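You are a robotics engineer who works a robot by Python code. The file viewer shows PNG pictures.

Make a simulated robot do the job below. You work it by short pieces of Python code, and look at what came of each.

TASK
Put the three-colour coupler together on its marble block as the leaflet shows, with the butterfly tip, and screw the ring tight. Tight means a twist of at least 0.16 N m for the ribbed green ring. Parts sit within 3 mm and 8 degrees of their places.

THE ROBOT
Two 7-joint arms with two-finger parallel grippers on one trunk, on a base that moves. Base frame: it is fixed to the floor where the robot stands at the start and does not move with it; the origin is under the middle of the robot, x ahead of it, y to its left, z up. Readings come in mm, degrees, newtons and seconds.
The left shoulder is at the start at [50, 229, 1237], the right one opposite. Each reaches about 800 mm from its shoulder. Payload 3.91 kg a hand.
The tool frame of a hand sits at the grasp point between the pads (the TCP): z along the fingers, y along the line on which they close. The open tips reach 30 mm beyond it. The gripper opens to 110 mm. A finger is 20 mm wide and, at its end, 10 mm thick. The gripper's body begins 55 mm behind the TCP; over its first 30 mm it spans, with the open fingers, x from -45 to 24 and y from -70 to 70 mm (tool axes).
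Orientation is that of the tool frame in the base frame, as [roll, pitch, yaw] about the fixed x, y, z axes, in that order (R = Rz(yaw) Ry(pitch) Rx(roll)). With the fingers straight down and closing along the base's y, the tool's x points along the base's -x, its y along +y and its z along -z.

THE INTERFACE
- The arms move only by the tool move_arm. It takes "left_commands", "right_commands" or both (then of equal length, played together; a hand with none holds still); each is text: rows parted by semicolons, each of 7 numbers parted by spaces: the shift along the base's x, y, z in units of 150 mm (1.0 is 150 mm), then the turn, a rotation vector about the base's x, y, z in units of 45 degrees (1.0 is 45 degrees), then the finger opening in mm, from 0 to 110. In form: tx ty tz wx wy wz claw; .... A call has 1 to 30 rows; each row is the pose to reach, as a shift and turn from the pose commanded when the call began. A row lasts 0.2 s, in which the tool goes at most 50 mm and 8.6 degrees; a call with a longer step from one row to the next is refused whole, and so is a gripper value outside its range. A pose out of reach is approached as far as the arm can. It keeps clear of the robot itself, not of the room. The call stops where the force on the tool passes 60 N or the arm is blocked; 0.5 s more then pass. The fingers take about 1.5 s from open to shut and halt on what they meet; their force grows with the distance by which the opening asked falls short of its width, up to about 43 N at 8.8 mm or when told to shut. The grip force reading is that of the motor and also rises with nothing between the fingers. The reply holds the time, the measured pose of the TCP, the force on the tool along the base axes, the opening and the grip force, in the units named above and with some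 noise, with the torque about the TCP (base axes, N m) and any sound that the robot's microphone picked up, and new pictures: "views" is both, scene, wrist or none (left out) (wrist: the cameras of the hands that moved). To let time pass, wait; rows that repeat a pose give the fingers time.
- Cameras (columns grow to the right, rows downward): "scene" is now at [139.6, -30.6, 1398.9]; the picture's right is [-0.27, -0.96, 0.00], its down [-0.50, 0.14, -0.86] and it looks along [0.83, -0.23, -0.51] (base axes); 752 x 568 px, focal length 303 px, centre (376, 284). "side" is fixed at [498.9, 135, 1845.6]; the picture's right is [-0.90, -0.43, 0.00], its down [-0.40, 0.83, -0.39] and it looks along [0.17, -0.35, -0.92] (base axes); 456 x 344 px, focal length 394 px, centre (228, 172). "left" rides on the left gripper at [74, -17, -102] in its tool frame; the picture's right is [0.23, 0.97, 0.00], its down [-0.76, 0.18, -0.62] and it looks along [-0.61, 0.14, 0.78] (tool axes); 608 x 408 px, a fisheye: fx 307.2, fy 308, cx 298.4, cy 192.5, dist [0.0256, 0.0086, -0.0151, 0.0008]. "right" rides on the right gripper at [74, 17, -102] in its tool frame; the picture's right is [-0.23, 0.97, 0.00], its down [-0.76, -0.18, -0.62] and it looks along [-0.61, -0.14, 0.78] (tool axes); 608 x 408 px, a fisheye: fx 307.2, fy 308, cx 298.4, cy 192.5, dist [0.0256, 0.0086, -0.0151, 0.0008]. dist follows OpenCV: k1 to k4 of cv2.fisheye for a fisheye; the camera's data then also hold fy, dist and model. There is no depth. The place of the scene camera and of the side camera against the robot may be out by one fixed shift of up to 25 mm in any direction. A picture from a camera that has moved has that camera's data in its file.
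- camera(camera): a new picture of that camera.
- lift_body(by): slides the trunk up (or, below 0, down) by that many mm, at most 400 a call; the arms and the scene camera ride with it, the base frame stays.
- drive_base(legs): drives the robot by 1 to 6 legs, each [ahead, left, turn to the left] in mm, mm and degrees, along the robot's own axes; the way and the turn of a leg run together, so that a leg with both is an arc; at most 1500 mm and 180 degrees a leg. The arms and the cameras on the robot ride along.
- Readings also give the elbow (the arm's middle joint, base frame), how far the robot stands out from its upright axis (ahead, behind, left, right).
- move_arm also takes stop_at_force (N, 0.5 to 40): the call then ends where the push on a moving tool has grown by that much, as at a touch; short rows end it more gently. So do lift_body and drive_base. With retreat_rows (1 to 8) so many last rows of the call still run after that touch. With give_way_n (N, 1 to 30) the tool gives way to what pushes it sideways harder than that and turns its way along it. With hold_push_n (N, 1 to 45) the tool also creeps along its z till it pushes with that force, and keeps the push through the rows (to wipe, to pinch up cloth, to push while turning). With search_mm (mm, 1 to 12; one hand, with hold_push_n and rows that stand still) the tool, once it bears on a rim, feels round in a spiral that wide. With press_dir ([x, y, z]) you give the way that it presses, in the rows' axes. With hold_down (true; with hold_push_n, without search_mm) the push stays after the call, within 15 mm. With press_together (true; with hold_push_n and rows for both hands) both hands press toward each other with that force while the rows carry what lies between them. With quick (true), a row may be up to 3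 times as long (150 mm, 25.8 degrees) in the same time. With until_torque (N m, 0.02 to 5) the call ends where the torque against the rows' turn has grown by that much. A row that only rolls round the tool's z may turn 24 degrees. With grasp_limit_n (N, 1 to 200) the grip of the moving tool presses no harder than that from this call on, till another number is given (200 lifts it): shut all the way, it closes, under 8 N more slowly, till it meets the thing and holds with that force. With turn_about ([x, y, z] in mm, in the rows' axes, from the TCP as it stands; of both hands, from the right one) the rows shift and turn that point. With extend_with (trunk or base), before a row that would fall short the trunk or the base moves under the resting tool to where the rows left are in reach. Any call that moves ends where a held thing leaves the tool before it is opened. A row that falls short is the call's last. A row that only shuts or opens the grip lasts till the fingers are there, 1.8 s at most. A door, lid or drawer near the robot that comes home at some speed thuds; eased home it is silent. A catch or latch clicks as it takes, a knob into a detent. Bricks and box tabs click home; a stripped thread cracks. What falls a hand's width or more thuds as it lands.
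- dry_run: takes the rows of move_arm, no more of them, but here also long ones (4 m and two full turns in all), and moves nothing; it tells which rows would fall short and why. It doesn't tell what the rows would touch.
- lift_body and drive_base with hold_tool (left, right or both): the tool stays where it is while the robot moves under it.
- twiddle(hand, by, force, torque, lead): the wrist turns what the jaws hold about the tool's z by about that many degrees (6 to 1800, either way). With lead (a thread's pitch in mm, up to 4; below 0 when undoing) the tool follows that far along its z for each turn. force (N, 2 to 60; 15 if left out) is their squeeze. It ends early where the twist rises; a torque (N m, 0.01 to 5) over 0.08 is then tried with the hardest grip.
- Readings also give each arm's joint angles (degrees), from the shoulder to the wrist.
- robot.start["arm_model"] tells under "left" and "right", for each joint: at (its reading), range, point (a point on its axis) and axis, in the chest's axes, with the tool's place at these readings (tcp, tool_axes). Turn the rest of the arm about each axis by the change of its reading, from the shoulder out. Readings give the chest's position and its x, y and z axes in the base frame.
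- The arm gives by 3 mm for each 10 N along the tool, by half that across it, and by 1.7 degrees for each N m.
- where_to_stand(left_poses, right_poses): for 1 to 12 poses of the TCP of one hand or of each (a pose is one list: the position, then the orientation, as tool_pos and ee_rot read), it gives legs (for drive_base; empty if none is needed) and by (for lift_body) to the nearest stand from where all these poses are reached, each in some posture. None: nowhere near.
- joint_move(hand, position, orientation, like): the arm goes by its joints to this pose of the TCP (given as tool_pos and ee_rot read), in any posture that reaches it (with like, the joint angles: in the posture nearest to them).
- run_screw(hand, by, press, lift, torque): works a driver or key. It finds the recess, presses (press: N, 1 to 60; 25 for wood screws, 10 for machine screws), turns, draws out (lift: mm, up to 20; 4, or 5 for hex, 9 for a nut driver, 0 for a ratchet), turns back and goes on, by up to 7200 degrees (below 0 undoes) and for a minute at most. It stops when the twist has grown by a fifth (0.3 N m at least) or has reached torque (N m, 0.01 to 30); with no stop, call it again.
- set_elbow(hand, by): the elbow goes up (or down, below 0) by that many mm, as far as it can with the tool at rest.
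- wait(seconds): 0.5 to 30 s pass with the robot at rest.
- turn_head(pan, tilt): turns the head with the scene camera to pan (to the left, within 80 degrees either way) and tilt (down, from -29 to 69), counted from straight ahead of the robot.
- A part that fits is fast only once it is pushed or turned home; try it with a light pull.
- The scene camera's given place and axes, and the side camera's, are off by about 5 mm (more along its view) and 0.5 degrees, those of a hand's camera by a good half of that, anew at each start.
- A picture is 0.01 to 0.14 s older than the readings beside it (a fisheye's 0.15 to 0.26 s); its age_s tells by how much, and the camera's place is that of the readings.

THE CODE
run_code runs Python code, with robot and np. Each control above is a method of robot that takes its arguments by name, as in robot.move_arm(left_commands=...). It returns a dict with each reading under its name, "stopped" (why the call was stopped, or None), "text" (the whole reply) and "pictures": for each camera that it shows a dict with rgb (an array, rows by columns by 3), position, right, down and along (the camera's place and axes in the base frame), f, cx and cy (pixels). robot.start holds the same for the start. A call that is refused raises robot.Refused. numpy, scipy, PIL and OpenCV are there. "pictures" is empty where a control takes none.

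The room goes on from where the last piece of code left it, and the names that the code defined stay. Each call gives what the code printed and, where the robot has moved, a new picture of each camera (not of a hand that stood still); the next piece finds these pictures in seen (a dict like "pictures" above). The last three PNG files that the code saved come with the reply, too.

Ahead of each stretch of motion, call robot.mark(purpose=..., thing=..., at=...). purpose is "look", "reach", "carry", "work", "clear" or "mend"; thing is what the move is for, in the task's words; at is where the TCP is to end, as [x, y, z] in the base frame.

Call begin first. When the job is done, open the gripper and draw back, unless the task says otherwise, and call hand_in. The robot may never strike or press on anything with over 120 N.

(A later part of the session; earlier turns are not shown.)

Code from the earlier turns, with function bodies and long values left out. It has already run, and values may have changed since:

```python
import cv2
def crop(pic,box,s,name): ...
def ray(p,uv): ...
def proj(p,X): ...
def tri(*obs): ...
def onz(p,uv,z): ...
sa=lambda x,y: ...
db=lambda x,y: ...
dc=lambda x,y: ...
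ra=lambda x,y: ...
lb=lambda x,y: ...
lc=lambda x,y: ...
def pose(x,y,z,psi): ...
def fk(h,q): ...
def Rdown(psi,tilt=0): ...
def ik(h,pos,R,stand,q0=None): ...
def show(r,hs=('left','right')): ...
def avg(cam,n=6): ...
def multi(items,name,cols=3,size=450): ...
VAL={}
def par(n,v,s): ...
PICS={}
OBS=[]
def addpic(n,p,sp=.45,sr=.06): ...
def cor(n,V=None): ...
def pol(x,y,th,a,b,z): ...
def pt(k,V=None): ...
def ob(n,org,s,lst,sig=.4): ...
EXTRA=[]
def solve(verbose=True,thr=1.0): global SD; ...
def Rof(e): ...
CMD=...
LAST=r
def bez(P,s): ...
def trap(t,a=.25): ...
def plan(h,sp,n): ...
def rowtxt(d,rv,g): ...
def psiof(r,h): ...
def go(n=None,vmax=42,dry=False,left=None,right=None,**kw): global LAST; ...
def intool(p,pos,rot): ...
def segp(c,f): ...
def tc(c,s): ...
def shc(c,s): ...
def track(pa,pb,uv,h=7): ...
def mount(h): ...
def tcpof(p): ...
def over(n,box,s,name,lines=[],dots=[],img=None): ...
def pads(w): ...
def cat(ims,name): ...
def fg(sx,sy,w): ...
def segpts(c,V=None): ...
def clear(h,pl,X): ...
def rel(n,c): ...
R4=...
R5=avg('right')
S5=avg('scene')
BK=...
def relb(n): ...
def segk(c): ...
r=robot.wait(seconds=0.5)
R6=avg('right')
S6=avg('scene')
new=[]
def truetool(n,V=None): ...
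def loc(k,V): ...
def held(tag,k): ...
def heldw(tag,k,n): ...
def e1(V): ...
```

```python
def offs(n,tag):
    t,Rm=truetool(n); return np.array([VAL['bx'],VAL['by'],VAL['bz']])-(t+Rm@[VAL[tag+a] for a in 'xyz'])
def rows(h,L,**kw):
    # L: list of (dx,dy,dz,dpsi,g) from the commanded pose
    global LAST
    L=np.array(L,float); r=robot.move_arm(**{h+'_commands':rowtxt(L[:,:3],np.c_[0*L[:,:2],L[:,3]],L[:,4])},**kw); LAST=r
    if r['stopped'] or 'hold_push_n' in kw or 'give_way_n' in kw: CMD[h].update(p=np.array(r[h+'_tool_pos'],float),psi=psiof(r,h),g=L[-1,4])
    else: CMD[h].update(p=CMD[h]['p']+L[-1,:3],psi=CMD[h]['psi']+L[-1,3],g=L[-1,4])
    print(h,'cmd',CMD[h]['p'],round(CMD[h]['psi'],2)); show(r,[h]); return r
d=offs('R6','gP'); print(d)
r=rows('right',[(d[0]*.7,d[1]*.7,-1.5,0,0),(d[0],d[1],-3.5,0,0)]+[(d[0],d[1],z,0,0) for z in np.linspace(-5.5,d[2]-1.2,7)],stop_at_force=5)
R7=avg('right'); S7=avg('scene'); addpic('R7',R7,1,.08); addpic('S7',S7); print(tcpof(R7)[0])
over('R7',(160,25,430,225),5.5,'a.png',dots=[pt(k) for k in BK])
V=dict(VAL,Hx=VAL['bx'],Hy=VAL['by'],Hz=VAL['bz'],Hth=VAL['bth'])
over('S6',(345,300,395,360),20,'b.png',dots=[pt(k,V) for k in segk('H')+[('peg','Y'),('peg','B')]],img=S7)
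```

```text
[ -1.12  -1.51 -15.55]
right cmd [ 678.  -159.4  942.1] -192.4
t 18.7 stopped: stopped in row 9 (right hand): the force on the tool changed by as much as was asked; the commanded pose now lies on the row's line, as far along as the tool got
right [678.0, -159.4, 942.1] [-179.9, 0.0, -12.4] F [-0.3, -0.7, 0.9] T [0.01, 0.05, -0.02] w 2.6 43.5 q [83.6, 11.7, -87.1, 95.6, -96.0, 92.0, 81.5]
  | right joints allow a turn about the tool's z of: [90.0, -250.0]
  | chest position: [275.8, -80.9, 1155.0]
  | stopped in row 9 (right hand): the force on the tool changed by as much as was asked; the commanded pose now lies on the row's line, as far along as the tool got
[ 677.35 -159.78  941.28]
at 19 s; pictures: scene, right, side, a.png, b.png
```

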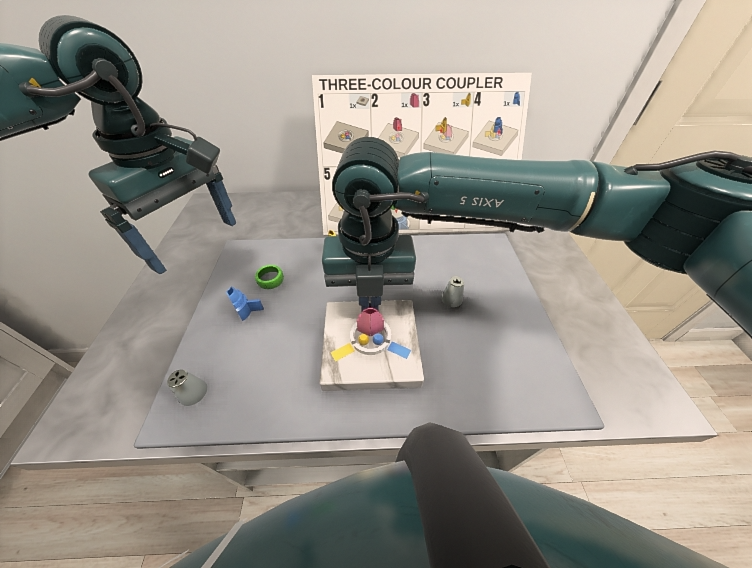

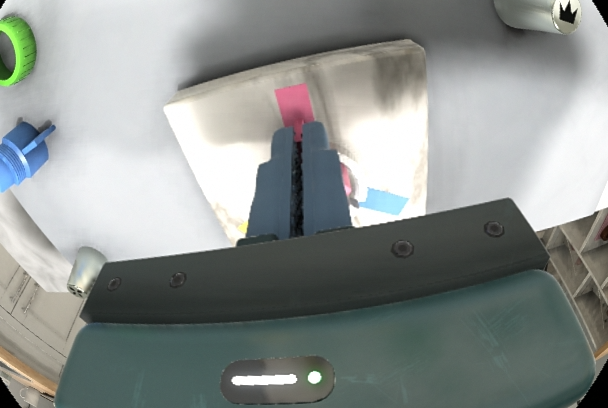

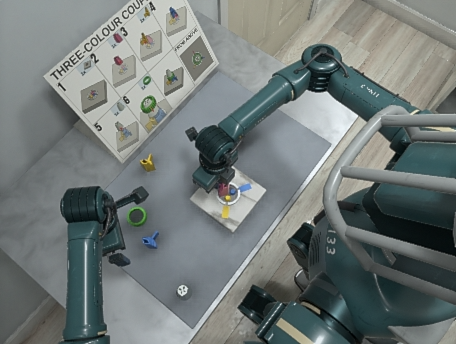

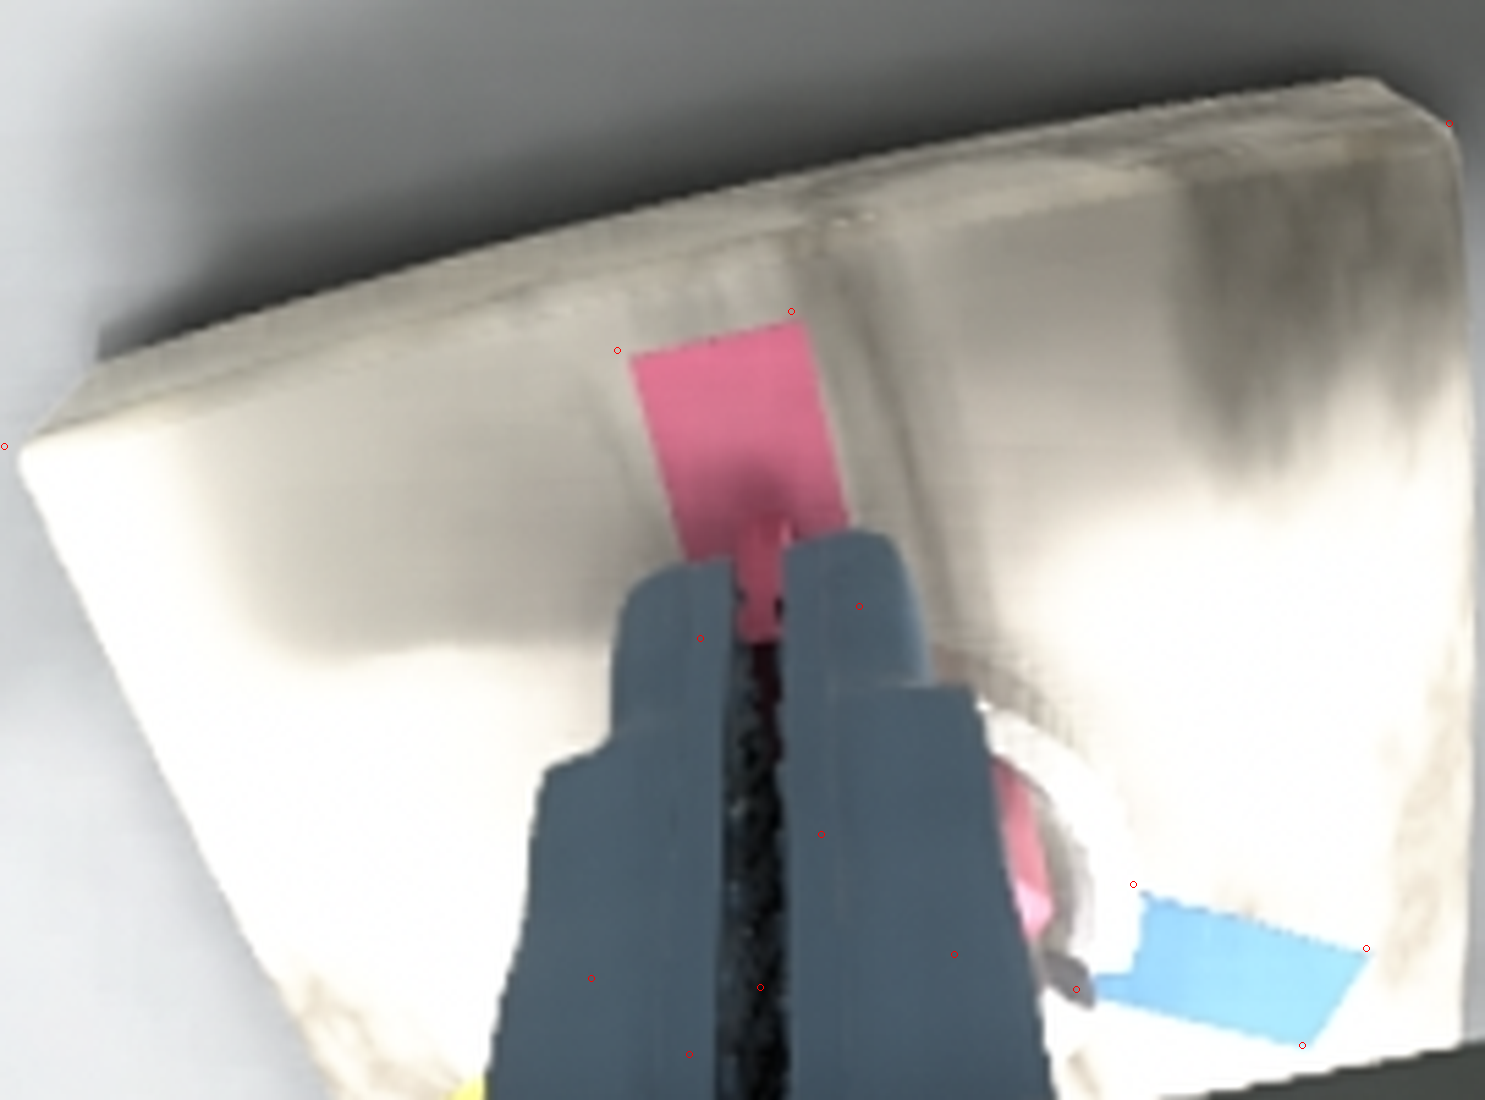

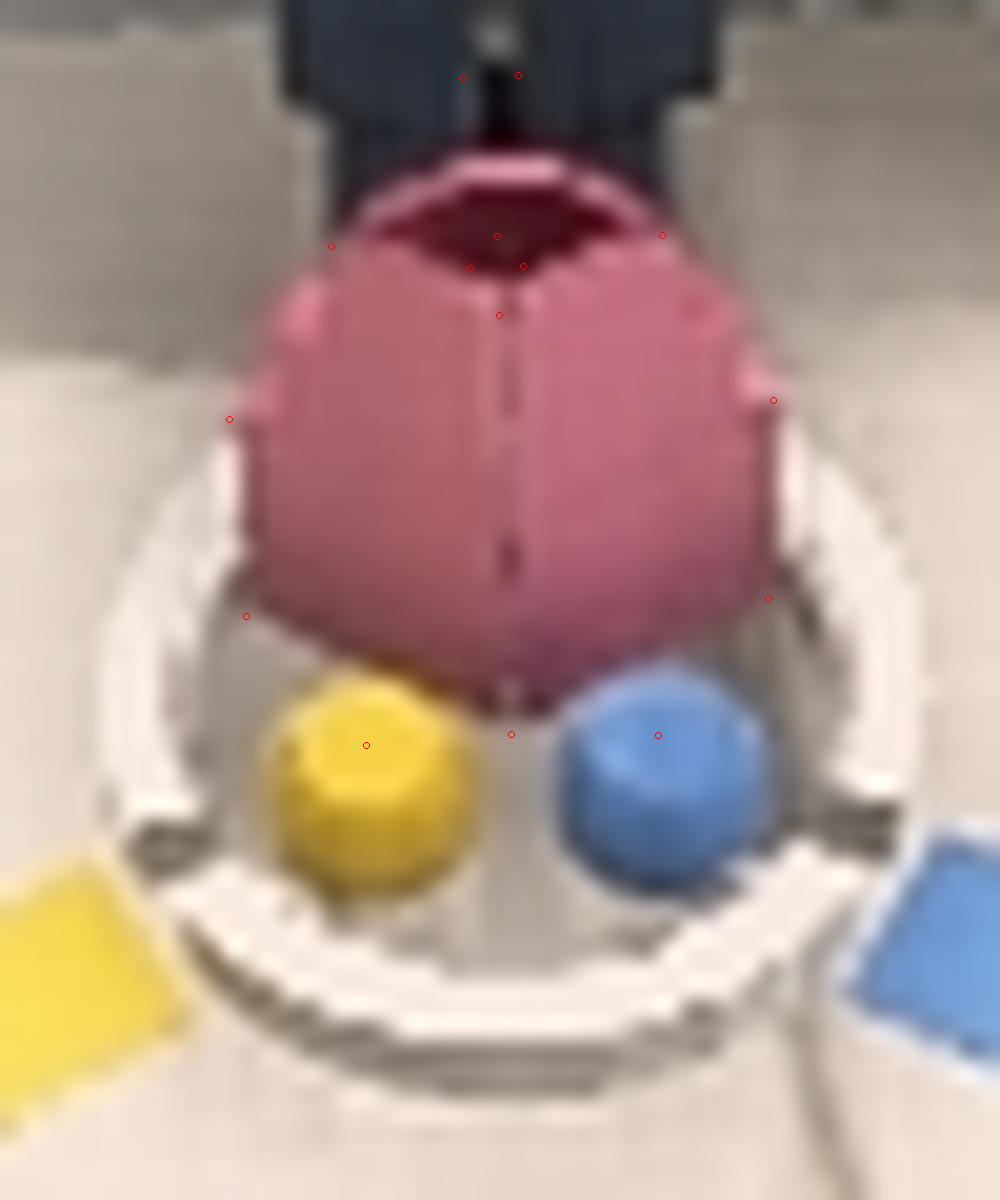

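```python
robot.mark(purpose='work',thing='pink coupler part',at=(CMD['right']['p']-[0,0,1]).tolist())
r=rows('right',[(0,0,-1.5,0,0),(0,0,-3,0,0),(0,0,-3,0,0)])
R8=avg('right'); S8=avg('scene'); print(tcpof(R8)[0])
over('S6',(345,300,395,360),20,'b.png',dots=[pt(k,V) for k in segk('H')+[('peg','Y'),('peg','B')]],img=S8)
crop(R8,(240,90,390,250),7,'a.png')
```

```text
right cmd [ 678.  -159.4  939.1] -192.4
t 19.4 stopped: None
right [677.5, -159.3, 942.1] [-179.9, 0.0, -12.4] F [2.1, 0.2, 2.5] T [-0.05, 0.04, 0.04] w 2.6 43.1 q [83.6, 11.7, -87.1, 95.7, -96.0, 92.1, 81.7]
  | right joints allow a turn about the tool's z of: [90.0, -250.0]
  | chest position: [275.9, -80.9, 1155.1]
[ 676.86 -159.56  941.24]
at 19 s; pictures: scene, side, b.png, a.png
```

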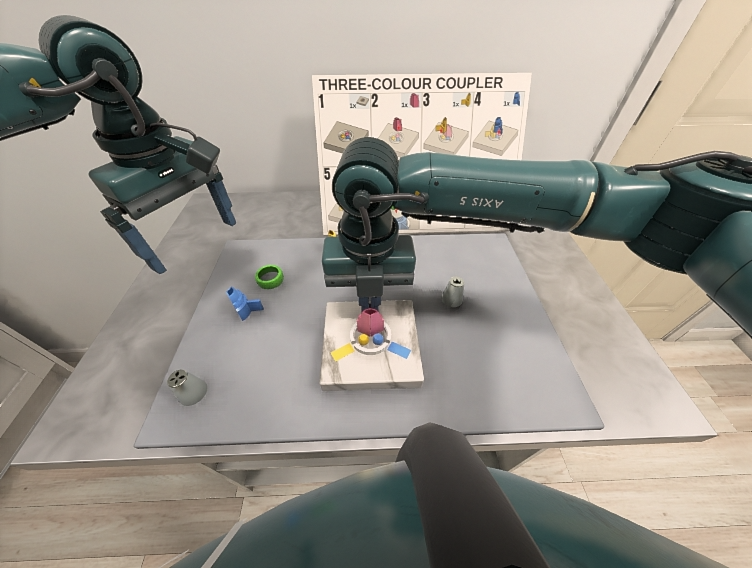

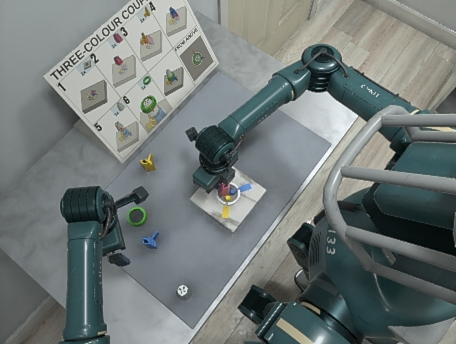

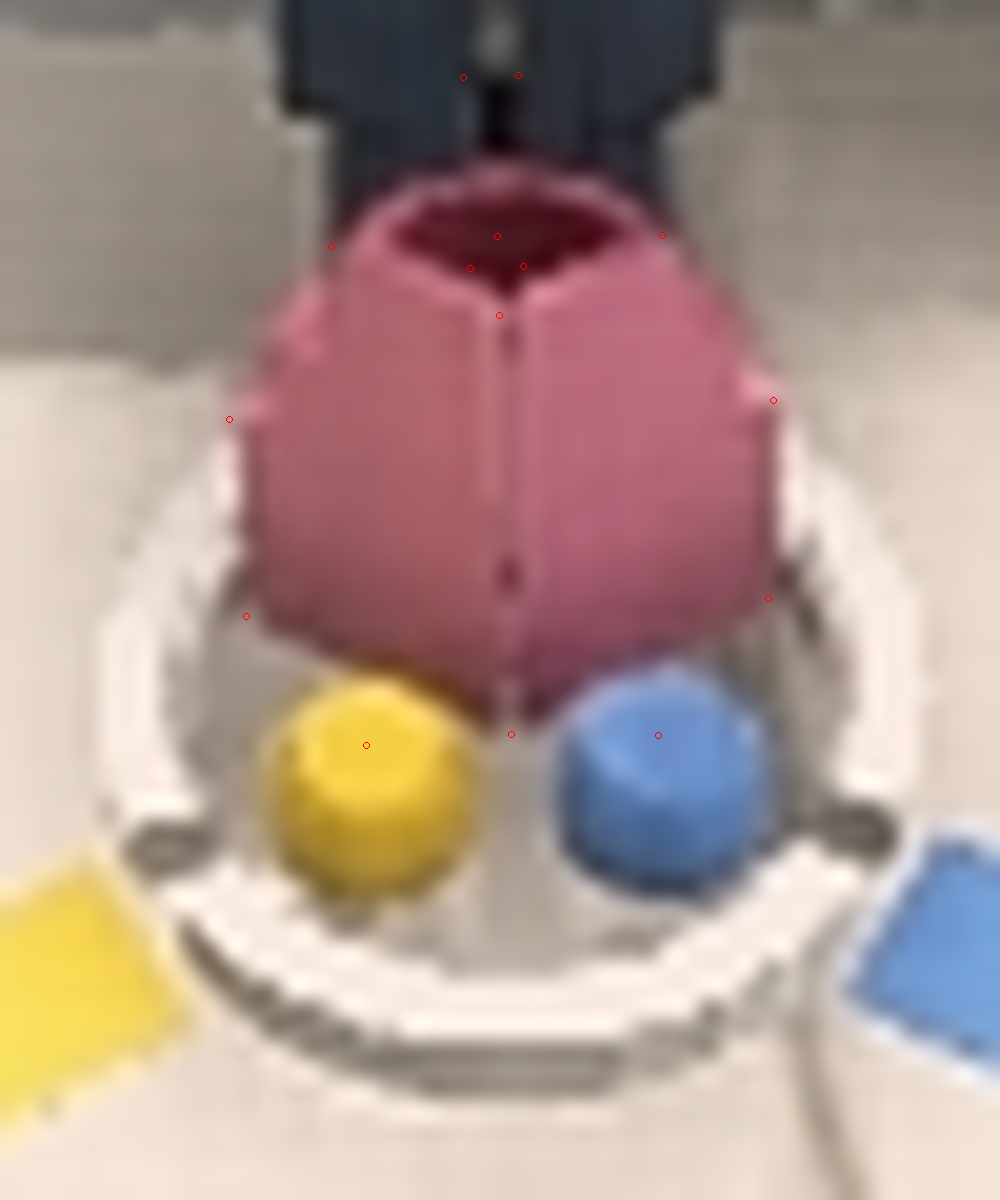

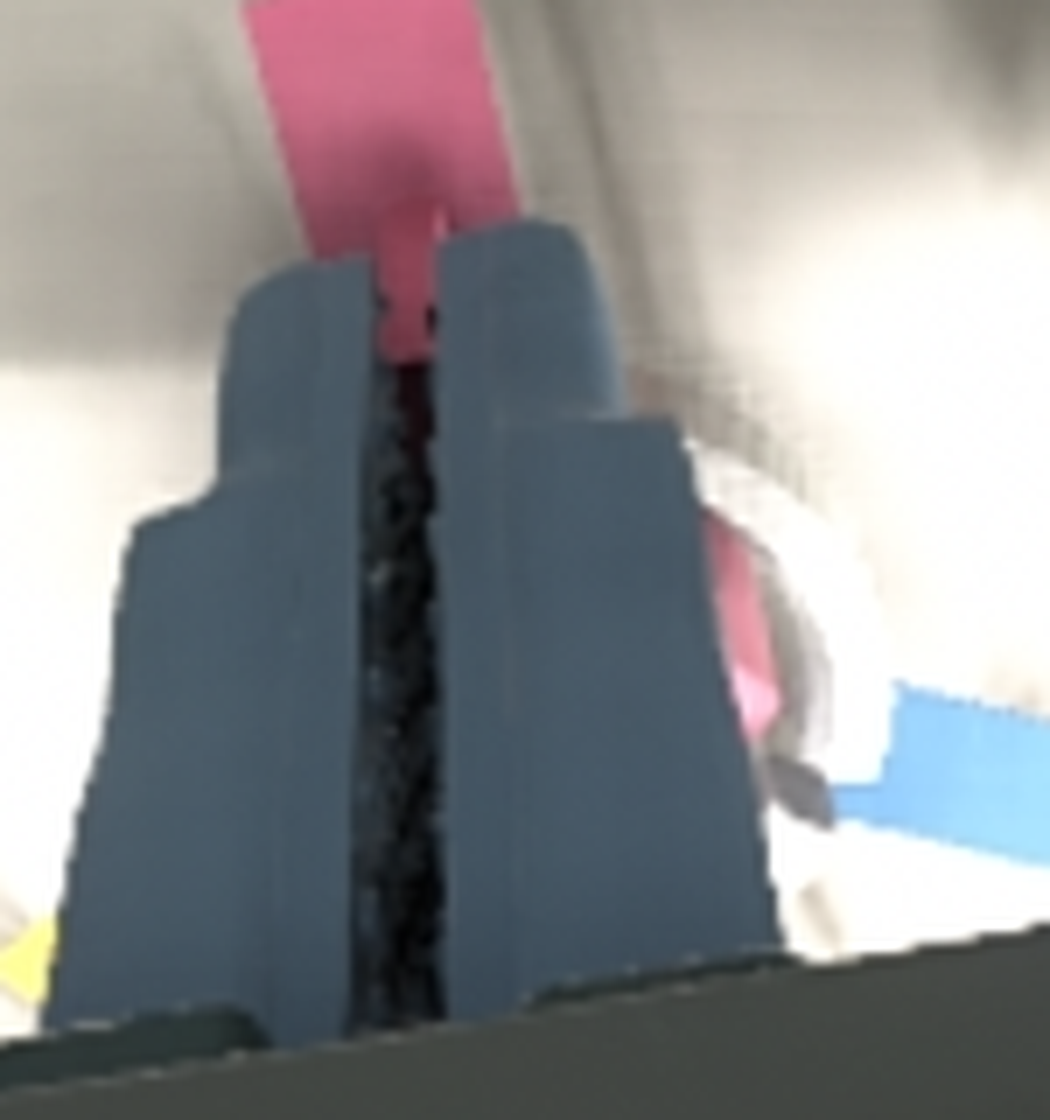

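```python
r=rows('right',[(0,0,-1.5,0,0),(0,0,-3,0,0),(0,0,-3,0,0),(0,0,-3,0,0)])
R8=avg('right',2); print(tcpof(R8)[0]); crop(R8,(240,90,390,250),5,'a.png')
```

```text
right cmd [ 678.  -159.4  936.1] -192.4
t 20.3 stopped: None
right [677.5, -159.2, 942.0] [-179.9, 0.0, -12.4] F [0.2, 0.0, 8.8] T [-0.07, 0.11, 0.01] w 2.6 42.9 q [83.5, 11.6, -87.1, 95.5, -96.0, 92.1, 81.5]
  | left_mean force: [-0.05, 0.11, -0.2]
  | right_mean force: [0.02, -0.21, 9.04]
  | right joints allow a turn about the tool's z of: [90.0, -250.0]
  | chest position: [275.3, -80.9, 1155.2]
[ 676.85 -159.61  941.23]
at 20 s; pictures: scene, side, a.png
```

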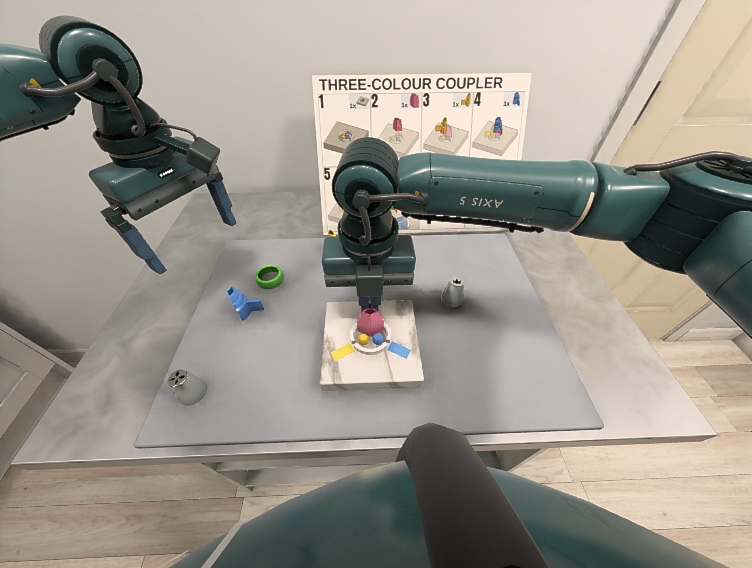

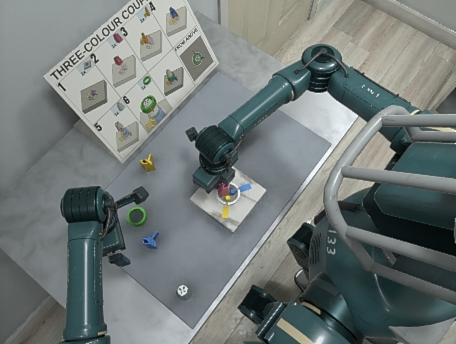

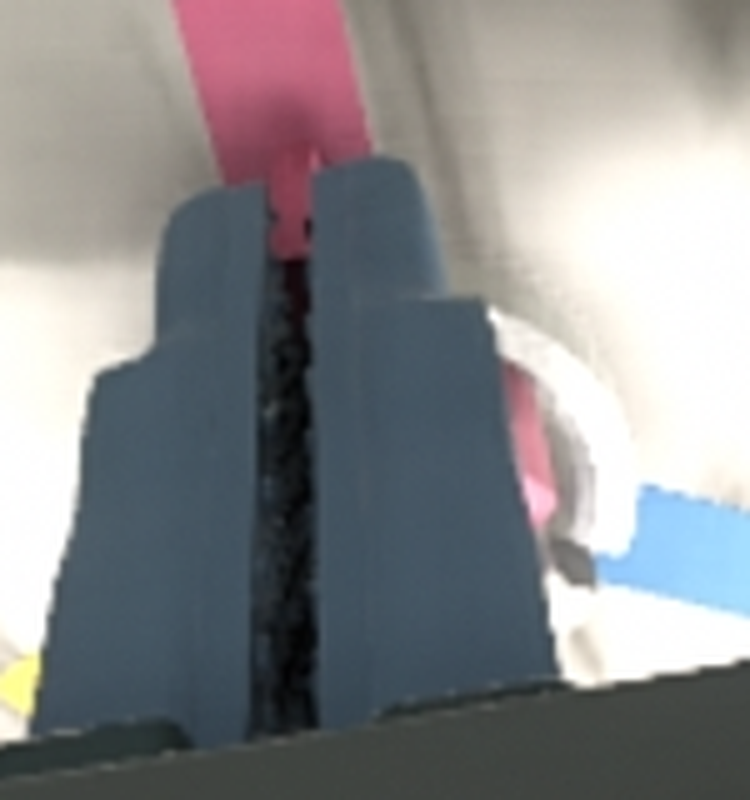

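```python
r=rows('right',[(0,0,3.5,0,0),(0,0,6.5,0,0),(0,0,6.5,0,0),(0,0,6.5,0,0)])
R9=avg('right',2); print(tcpof(R9)[0])
```

```text
right cmd [ 678.  -159.4  942.6] -192.4
t 21.2 stopped: None
right [676.3, -158.9, 942.8] [-179.9, 0.0, -12.4] F [0.1, -0.5, -0.4] T [-0.03, 0.02, 0.01] w 2.6 43.1 q [83.7, 11.7, -86.9, 95.8, -95.8, 92.2, 81.7]
  | left_mean force: [0.22, 0.05, 0.35]
  | right_mean force: [0.25, -0.27, -0.3]
  | right joints allow a turn about the tool's z of: [90.0, -250.0]
  | chest position: [275.9, -80.9, 1155.0]
[ 676.51 -158.24  944.11]
at 21 s; pictures: scene, side
```

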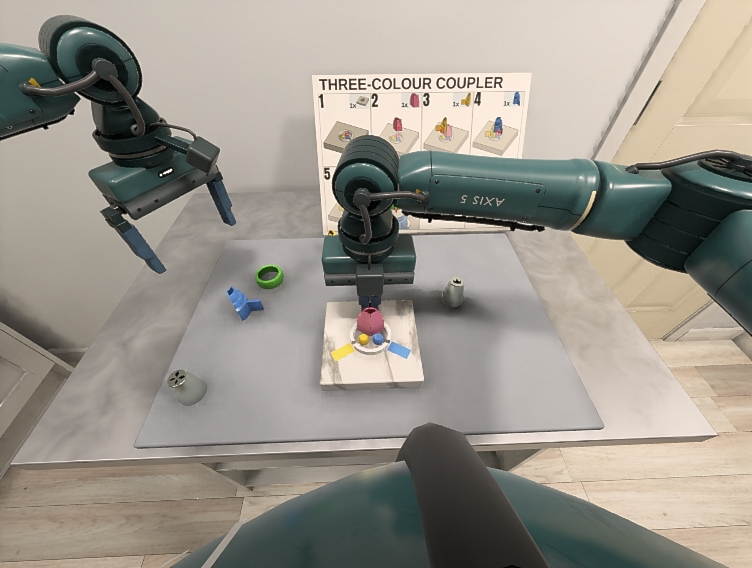

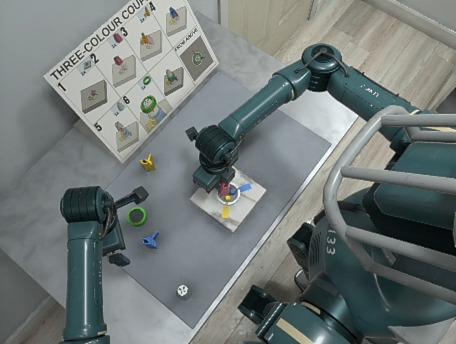

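```python
addpic('R8',R8,1.0,.08); addpic('S8',S8)
n0=len(OBS)
ob('R7',(160,25),5.5,[(('t2','P',1),630,358),(('t2','P',-1),804,319),(('t1','B',1),1142,891),(('t2','B',1),1373,955),(('t2','B',-1),1309,1049)],.3)
ob('R7',(160,25),5.5,[(('cor',1,1),12,453),(('cor',1,-1),1456,130),(('corb',1,1),98,365),(('corb',1,-1),1377,75)],.6)
tmp=OBS[n0:]
for o in tmp:
    a=track(R7,R8,o[2],6); OBS.append(('R8',o[1],a,o[3])); print(o[1],a-o[2],track(R8,R9,a,6)-a)
ob('S8',(345,300),20,[(('peg','Y'),367,740),(('peg','B'),662,733),(heldw('gP',('hole','O'),'R8'),505,232),(heldw('gP',('apext','O'),'R8'),507,318),(heldw('gP',tc('O',1),'R8'),340,243),(heldw('gP',tc('O',-1),'R8'),670,235),(heldw('gP',shc('O',1),'R8'),233,418),(heldw('gP',shc('O',-1),'R8'),780,397),(heldw('gP',('sc','O',1),'R8'),250,618),(heldw('gP',('sc','O',-1),'R8'),772,600),(heldw('gP',('apex','O'),'R8'),511,735)],.4)
for o in list(OBS):
    if o[0]=='S6' and not callable(o[1]) and o[1][0] in('t1','t2'): OBS.append(('S8',o[1],track(S6,S8,o[2]),.4))
solve(); print(offs('R8','gP'))
for n in PICS:
    if n[0] in 'RL' and n[1]!='T': print(n,truetool(n)[0]-tcpof(PICS[n])[0],truetool(n)[0])
multi([(R8,(298,118),25),(R9,(298,118),25),(R4,(298,118),25),(R8,(352,180),30),(R9,(352,180),30),(R8,(415,50),20)],'a.png',3,500)
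```

```text
('t2', 'P', 1) [-1.48 -1.67] [ 0.55 -1.23]
('t2', 'P', -1) [-3.33 -0.24] [ 1.36 -1.32]
('t1', 'B', 1) [-0.22 -0.99] [-0.34 -1.84]
('t2', 'B', 1) [ 0.57 -0.71] [-0.85 -1.79]
('t2', 'B', -1) [-0.01 -0.08] [-0.31  0.01]
('cor', 1, 1) [ 0.09 -0.75] [ 1.71 -1.16]
('cor', 1, -1) [ 0.37 -0.62] [-2.08 -1.29]
('corb', 1, 1) [-1.16 -0.32] [ 0.85 -0.87]
('corb', 1, -1) [ 0.11 -0.79] [-0.62 -0.57]
rms 0.8654483845140967
  big R1 ('corb', 1, -1) [-0.73 -1.4 ]
  big R0 ('cor', -1, -1) [1.21 1.45]
  big R0 ('cor', -1, 1) [0.16 1.23]
  big R0 ('t2', 'B', -1) [-0.56 -1.46]
  big L2 <function segp.<locals>.<lambda> at 0x7f6cabb771a0> [0.08 1.06]
  big RT <function held.<locals>.<lambda> at 0x7f6cab7c0cc0> [0.17 1.02]
  big R8 ('t2', 'P', -1) [ 1.51 -0.75]
  big R8 ('cor', 1, 1) [-1.24  0.19]
left_t0=-0.13(0.37), left_r0=0.16(0.16), left_t1=2.18(0.54), left_r1=-0.24(0.11), left_t2=-1.61(0.55), left_r2=0.17(0.08), right_t0=-1.03(0.22), right_r0=0.06(0.09), right_t1=1.99(0.39), right_r1=-0.24(0.08), right_t2=0.31(0.56), right_r2=-0.25(0.06), scene_t0=2.12(3.94), scene_r0=0.44(0.14), scene_t1=-1.61(3.71), scene_r1=-0.09(0.13), scene_t2=-1.93(3.32), scene_r2=0.17(0.09), side_t0=-0.10(4.23), side_r0=0.12(0.24), side_t1=4.34(4.08), side_r1=0.30(0.27), side_t2=3.82(3.51), side_r2=-0.06(0.14), sh0=5.15(3.81), sh1=16.45(3.98), sh2=-5.79(3.50), bx=642.31(0.38), by=-150.98(0.37), bz=897.82(0.72), bth=-12.30(0.08), bh=69.30(0.14), t1=31.30(0.11), t2=62.06(0.13), tw=7.94(0.04), pr=12.19(0.12), ph=9.87(0.23), mz=873.68(0.74), R=23.02(0.10), rf=43.67(0.18), ft=2.10(0.05), hf=24.23(0.26), h0=0.15(0.30), H=52.17(0.27), rh=7.38(0.29), ra=0.67(0.16), Px=719.75(0.71), Py=-440.34(0.74), Pth=28.45(0.71), Yx=864.93(0.79), Yy=-123.97(0.56), Yth=-77.19(0.90), Bx=762.15(0.54), By=51.71(0.60), Bth=-95.88(0.27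), Qx=775.33(0.63), Qy=-438.16(0.59), Qth=12.46(0.23), Rt=13.34(0.11), Hs=25.48(0.26), fw=9.77(0.07), fz=30.12(0.48), fo=0.99(0.12), gPx=-36.23(0.30), gPy=0.07(0.11), gPz=42.51(0.67)
[ 0.52  0.58 -0.36]
R0 [ 0.07  0.81 -0.07] [ 366.25 -198.57 1132.77]
L0 [ 0.15  0.53 -0.09] [ 393.22  140.4  1097.88]
R1 [-0.39 -0.54 -0.03] [ 580.76 -365.68 1053.54]
L1 [ 0.02  0.04 -0.06] [ 692.17  -42.61 1018.25]
R2 [-1.37  0.05  1.51] [ 749.97 -420.31  956.04]
L2 [-2.32  0.19 -0.52] [ 797.68   68.85 1024.39]
R3 [-0.23 -0.18  0.38] [ 810.22 -430.32  915.82]
R5 [ 0. -0.  0.] [ 677.76 -156.38  956.81]
R6 [ 0.96 -0.91 -0.77] [ 678.79 -157.22  955.85]
R4 [0.37 0.   0.67] [ 810.73 -430.31  916.02]
R7 [ 0.77  0.52 -0.03] [ 678.12 -159.26  941.25]
R8 [ 0.34  0.08 -0.6 ] [ 677.2  -159.52  940.63]
at 21 s; pictures: a.png
```

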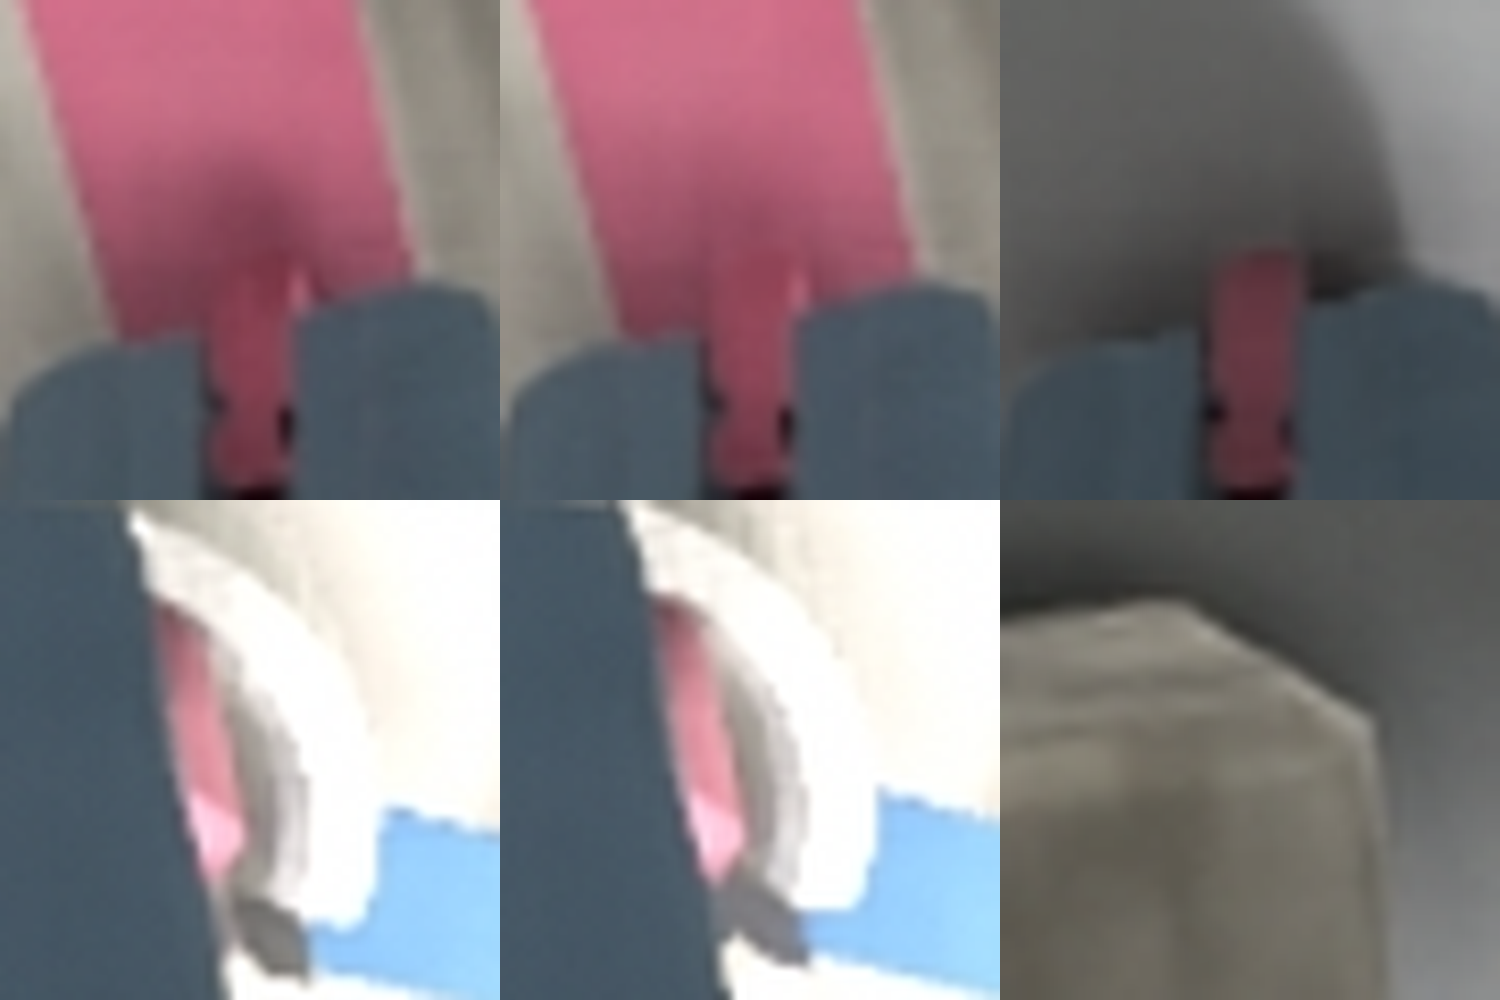

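```python
robot.mark(purpose='work',thing='pink coupler part',at=[678,-159.4,941])
r=rows('right',[(0,0,4,0,0),(0,0,9,0,0),(0,0,12,0,0)])
r=rows('right',[(0.3,0.3,z,0,0) for z in (-3,-6,-9,-11,-13,-14.5,-16,-17.5,-19)],stop_at_force=3)
print(tcpof(avg('right',1))[0])
if r['right_tool_pos'][2]<944.5:
    r=rows('right',[(0,0,0,0,0)]*6,hold_push_n=20); print(r['text'])
R10=avg('right',3); print(tcpof(R10)[0]); crop(R10,(240,90,390,250),5,'a.png')
```

```text
right cmd [ 678.  -159.4  954.6] -192.4
t 22.3 stopped: None
right [676.7, -159.7, 956.2] [-179.9, 0.0, -12.4] F [0.0, 0.0, 0.9] T [0.0, 0.0, -0.02] w 2.6 43.0 q [84.8, 11.7, -86.0, 96.0, -94.7, 93.3, 81.9]
  | right joints allow a turn about the tool's z of: [90.0, -250.0]
  | chest position: [275.8, -80.9, 1155.1]
right cmd [ 676.9 -158.   941.7] -192.4
t 24.4 stopped: stopped in row 8 (right hand): the force on the tool changed by as much as was asked; the commanded pose now lies on the row's line, as far along as the tool got
right [676.9, -158.0, 941.7] [-179.9, 0.0, -12.4] F [0.2, 0.1, 0.2] T [-0.02, 0.01, 0.0] w 2.6 43.2 q [83.5, 11.5, -87.1, 95.7, -96.0, 92.1, 81.8]
  | right joints allow a turn about the tool's z of: [90.0, -250.0]
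  | chest position: [275.8, -80.9, 1155.0]
  | stopped in row 8 (right hand): the force on the tool changed by as much as was asked; the commanded pose now lies on the row's line, as far along as the tool got
[ 677.25 -158.08  941.04]
right cmd [ 676.9 -158.   941.6] -192.4
t 25.8 stopped: None
right [676.9, -158.0, 941.6] [-179.9, 0.0, -12.4] F [-0.3, -2.8, 18.8] T [-0.08, 0.26, 0.01] w 2.6 43.1 q [83.4, 11.4, -87.0, 95.3, -96.0, 92.1, 81.5]
  | left_mean force: [0.17, 0.08, 0.1]
  | right_mean force: [-0.87, -1.96, 16.97]
  | right joints allow a turn about the tool's z of: [90.0, -250.0]
  | chest position: [275.7, -80.7, 1154.8]
t: 25.8
left_tool_pos: [798.7, 68.9, 1024.4]
left_ee_rot: [-179.9, -0.1, -135.3]
left_ft_force: [0.4, 0.0, -0.4]
left_mean force: [0.17, 0.08, 0.1]
left_torque: [0.05, -0.02, -0.02]
left_grip_width: 110.3
left_grasp_force: 0.1
left_joint angles: [96.5, 54.9, -88.0, 99.1, -85.0, 96.5, -76.2]
left_elbow: [627.0, 316.0, 1177.8]
right_tool_pos: [676.9, -158.0, 941.6]
right_ee_rot: [-179.9, 0.0, -12.4]
right_ft_force: [-0.3, -2.8, 18.8]
right_mean force: [-0.87, -1.96, 16.97]
right_torque: [-0.08, 0.26, 0.01]
right_grip_width: 2.6
right_grasp_force: 43.1
right_joint angles: [83.4, 11.4, -87.0, 95.3, -96.0, 92.1, 81.5]
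right_elbow: [554.0, -432.8, 1119.8]
right joints allow a turn about the tool's z of: [90.0, -250.0]
trunk travel left (down, up): [-375.0, 128.0]
robot x, y, heading: [274.7, -81.1, -14.2]
stands out: [534.0, 295.0, 534.0, 322.0]
chest position: [275.7, -80.7, 1154.8]
chest axes: [[0.9684, -0.2493, 0.0013], [0.2493, 0.9684, 0.0003], [-0.0013, 0.0, 1.0]]
head pan, tilt: [-0.1, 48.1]
[ 677.31 -158.03  940.95]
at 26 s; pictures: scene, side, a.png
```

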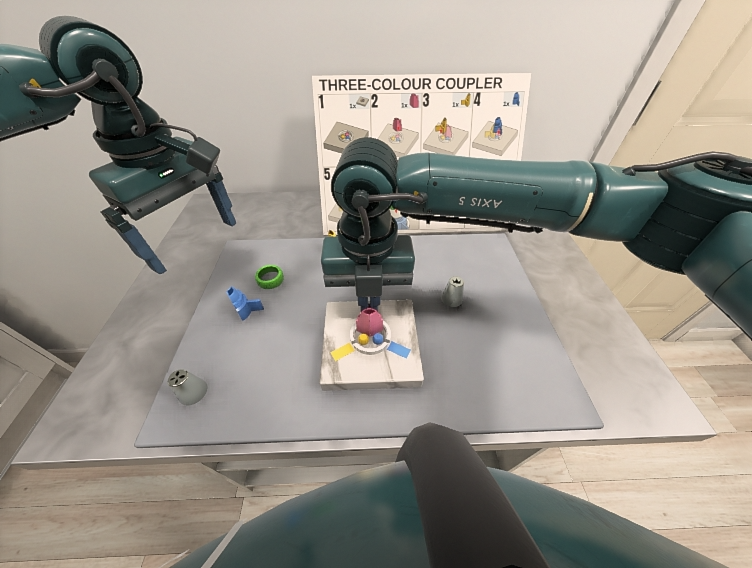

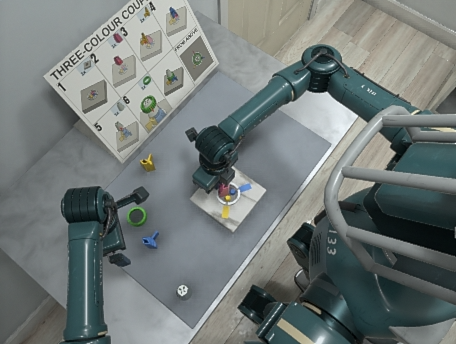

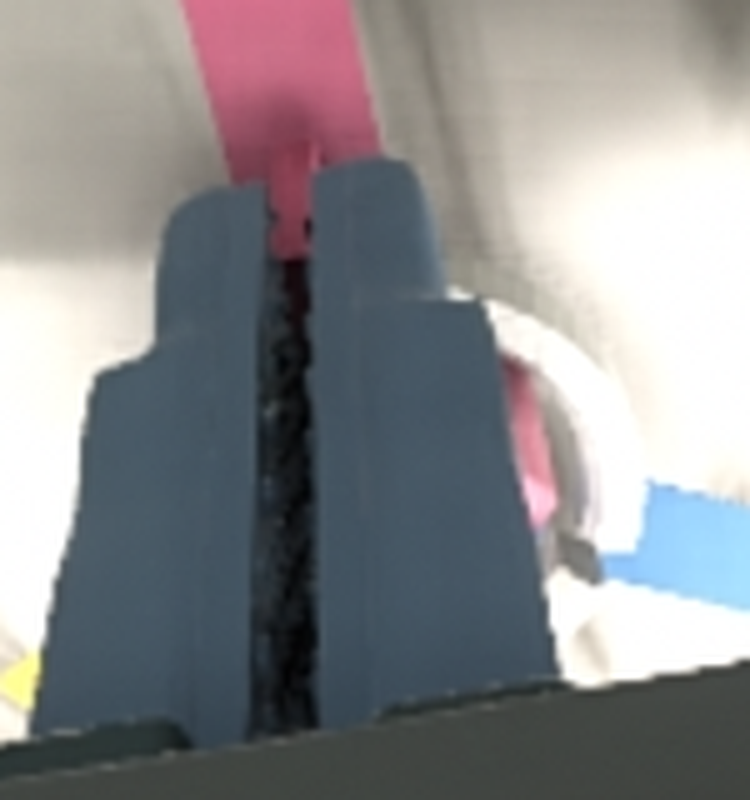

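```python
r=rows('right',[(0,-.3,3,0,0),(0,-.6,6,0,0)])
print(tcpof(avg('right',1))[0])
```

```text
right cmd [ 676.9 -158.6  947.6] -192.4
t 26.4 stopped: None
right [676.9, -158.0, 941.6] [-179.8, 0.0, -12.4] F [1.2, 0.6, 8.1] T [0.0, 0.09, -0.03] w 2.6 42.7 q [83.5, 11.6, -87.0, 95.6, -96.0, 92.0, 81.6]
  | right joints allow a turn about the tool's z of: [90.0, -250.0]
  | chest position: [276.2, -80.8, 1155.5]
[ 677.22 -158.04  941.02]
at 26 s; pictures: scene, side
```

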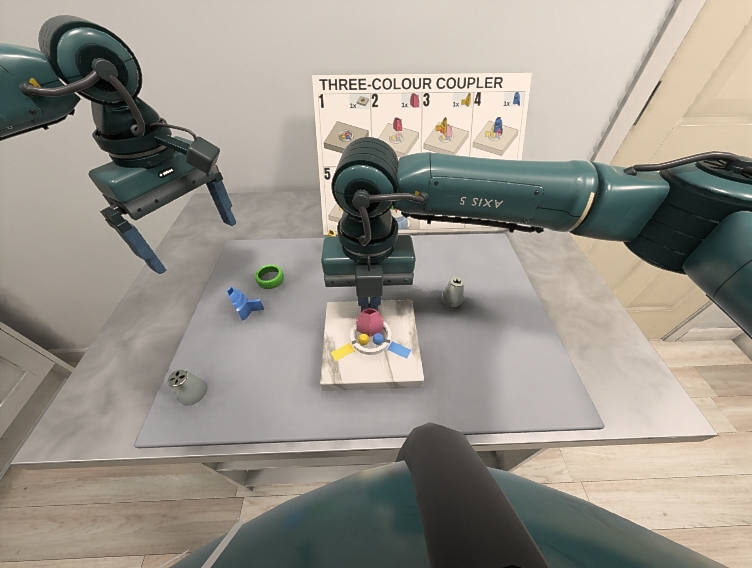

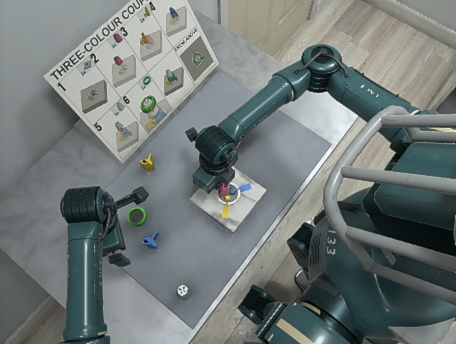

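```python
r=rows('right',[(0.2,-.2,3,0,0),(0.3,-.4,5.2,0,0),(0.3,-.4,5.2,0,0),(0.3,-.4,5.2,0,0),(0.3,-.4,5.2,0,0)])
R11=avg('right',3); S11=avg('scene'); print(tcpof(R11)[0])
V=dict(VAL,Hx=VAL['bx'],Hy=VAL['by'],Hz=VAL['bz'],Hth=VAL['bth'])
over('S8',(345,300,395,360),16,'b.png',dots=[pt(k,V) for k in segk('H')+[('peg','Y'),('peg','B')]],img=S11)
```

```text
right cmd [ 677.2 -159.   952.8] -192.4
t 27.5 stopped: None
right [677.9, -159.2, 943.3] [-179.9, 0.0, -12.4] F [-0.5, 0.4, -1.2] T [0.01, 0.01, 0.01] w 2.6 43.0 q [83.7, 11.8, -86.9, 95.9, -95.9, 92.3, 81.8]
  | left_mean force: [0.11, -0.37, 0.37]
  | right_mean force: [-0.04, 0.02, -0.14]
  | right joints allow a turn about the tool's z of: [90.0, -250.0]
  | chest position: [276.6, -81.0, 1155.7]
[ 676.23 -159.25  944.53]
at 28 s; pictures: scene, side, b.png
```

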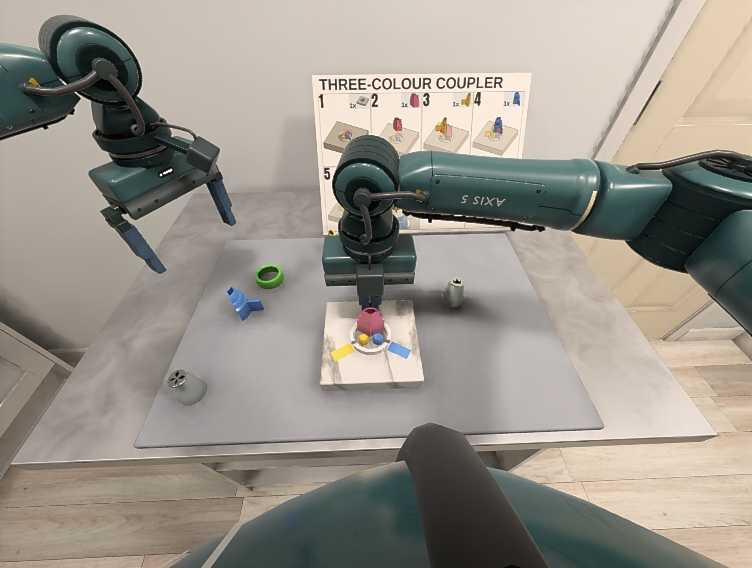

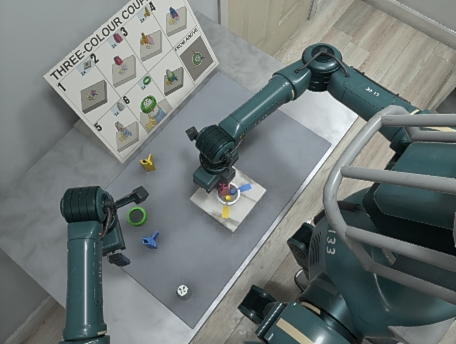

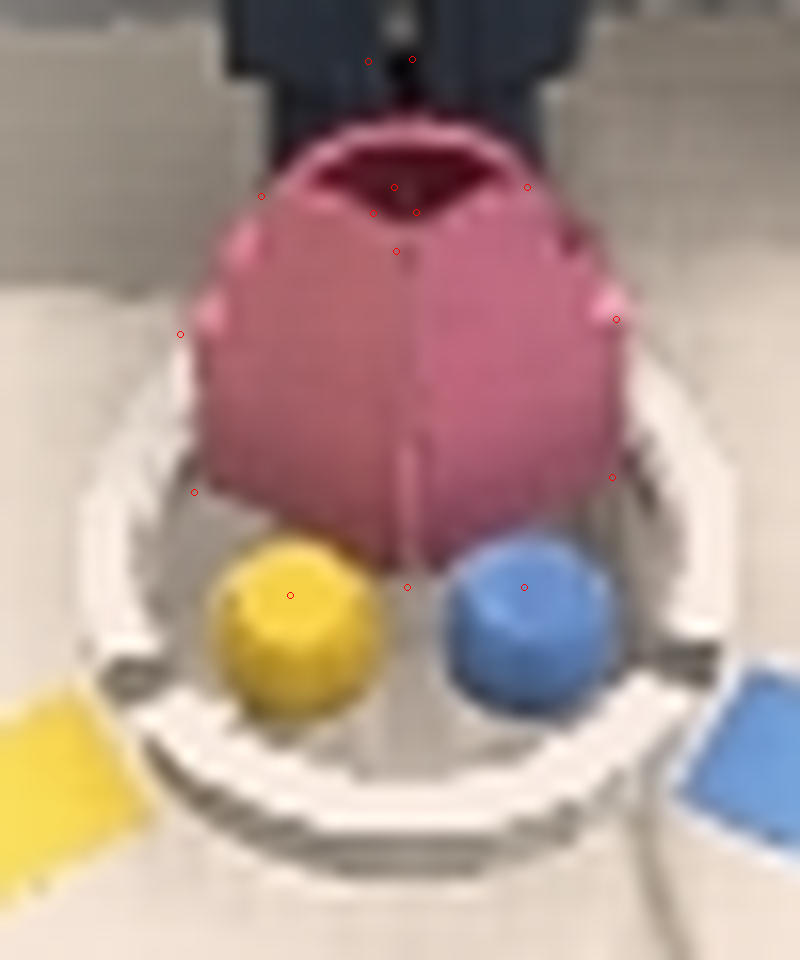

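```python
robot.mark(purpose='carry',thing='pink coupler part',at=[677.5,-159,941])
r=rows('right',[(0.2,0,-2,0,0),(0.3,0,-3.2,0,0)])
robot.mark(purpose='clear',thing='pink coupler part',at=[650,-395,990])
r=rows('right',[(0,0,0,0,20)])
CMD['right']['p']=np.array(r['right_tool_pos'])
R12=avg('right',3); crop(R12,(240,90,390,250),6,'a.png')
GY=pol(VAL['Yx'],VAL['Yy'],VAL['Yth'],36.5,0,963); c0=CMD['right']['p']
A=dict(right=dict(to=[650,-395,990],via=[c0+[2,0,55],c0+[5,-20,65]],pw=(0,.8)),left=dict(to=GY,via=[GY+[-5,10,70]],psi=VAL['Yth']+180,g=24,pw=(.15,1),rw=(.1,.9)))
pl=go(n=16,dry=True,**A); print(clear('right',pl,segpts('H',V)),clear('left',pl,segpts('Y')))
print(np.c_[pl['right'][0]+c0,pl['left'][0]+CMD['left']['p']])
```

```text
right cmd [ 677.5 -159.   949.6] -192.4
t 28.2 stopped: None
right [677.5, -160.2, 941.3] [-179.9, 0.0, -12.5] F [0.4, -0.4, 2.6] T [-0.03, 0.03, 0.01] w 2.6 43.7 q [83.5, 11.7, -87.0, 95.6, -96.0, 92.1, 81.5]
  | right joints allow a turn about the tool's z of: [90.0, -250.0]
  | chest position: [276.5, -81.0, 1155.7]
right cmd [ 677.5 -159.   949.6] -192.4
t 28.7 stopped: None
right [678.5, -159.7, 939.2] [-179.9, 0.0, -12.5] F [0.2, 0.7, -0.1] T [0.02, -0.01, -0.02] w 19.6 0.1 q [83.4, 11.7, -87.1, 95.6, -96.1, 92.0, 81.6]
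  | left_mean force: [0.09, -0.23, 0.45]
  | right_mean force: [-0.09, 0.19, 0.95]
  | right joints allow a turn about the tool's z of: [90.0, -250.0]
  | chest position: [276.6, -81.0, 1155.7]
16 rows every row is in reach
[  6.1    6.39  11.65  20.83  38.87  64.48  92.89 123.13 152.07 174.71 190.67 199.74 201.98 201.98 201.98 201.98] [191.67 191.68 190.79 184.88 173.52 156.86 135.28 111.38  89.42  70.77  56.02  44.93  32.47  22.91  18.46  17.42]
[[ 678.64 -159.73  942.84  800.     70.   1025.  ]
 [ 679.07 -160.4   953.73  800.     70.   1025.  ]
 [ 679.59 -165.46  971.09  800.33   68.92 1025.04]
 [ 678.65 -184.8   986.87  802.37   62.34 1025.26]
 [ 675.5  -215.59  993.72  806.27   49.76 1025.58]
 [ 671.48 -247.9   995.66  812.04   31.2  1025.81]
 [ 667.09 -280.24  995.62  819.67    6.65 1025.6 ]
 [ 662.47 -312.53  994.61  828.52  -21.74 1024.45]
 [ 657.94 -343.11  993.14  837.41  -50.13 1022.01]
 [ 654.35 -366.83  991.78  846.28  -78.31 1017.8 ]
 [ 651.8  -383.36  990.76  855.07 -105.97 1010.91]
 [ 650.36 -392.7   990.15  863.02 -130.67 1000.41]
 [ 650.   -395.    990.    868.59 -147.47  987.57]
 [ 650.   -395.    990.    871.61 -156.09  974.92]
 [ 650.   -395.    990.    872.76 -159.02  966.08]
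 [ 650.   -395.    990.    873.02 -159.56  963.  ]]
at 29 s; pictures: scene, right, side, a.png
```

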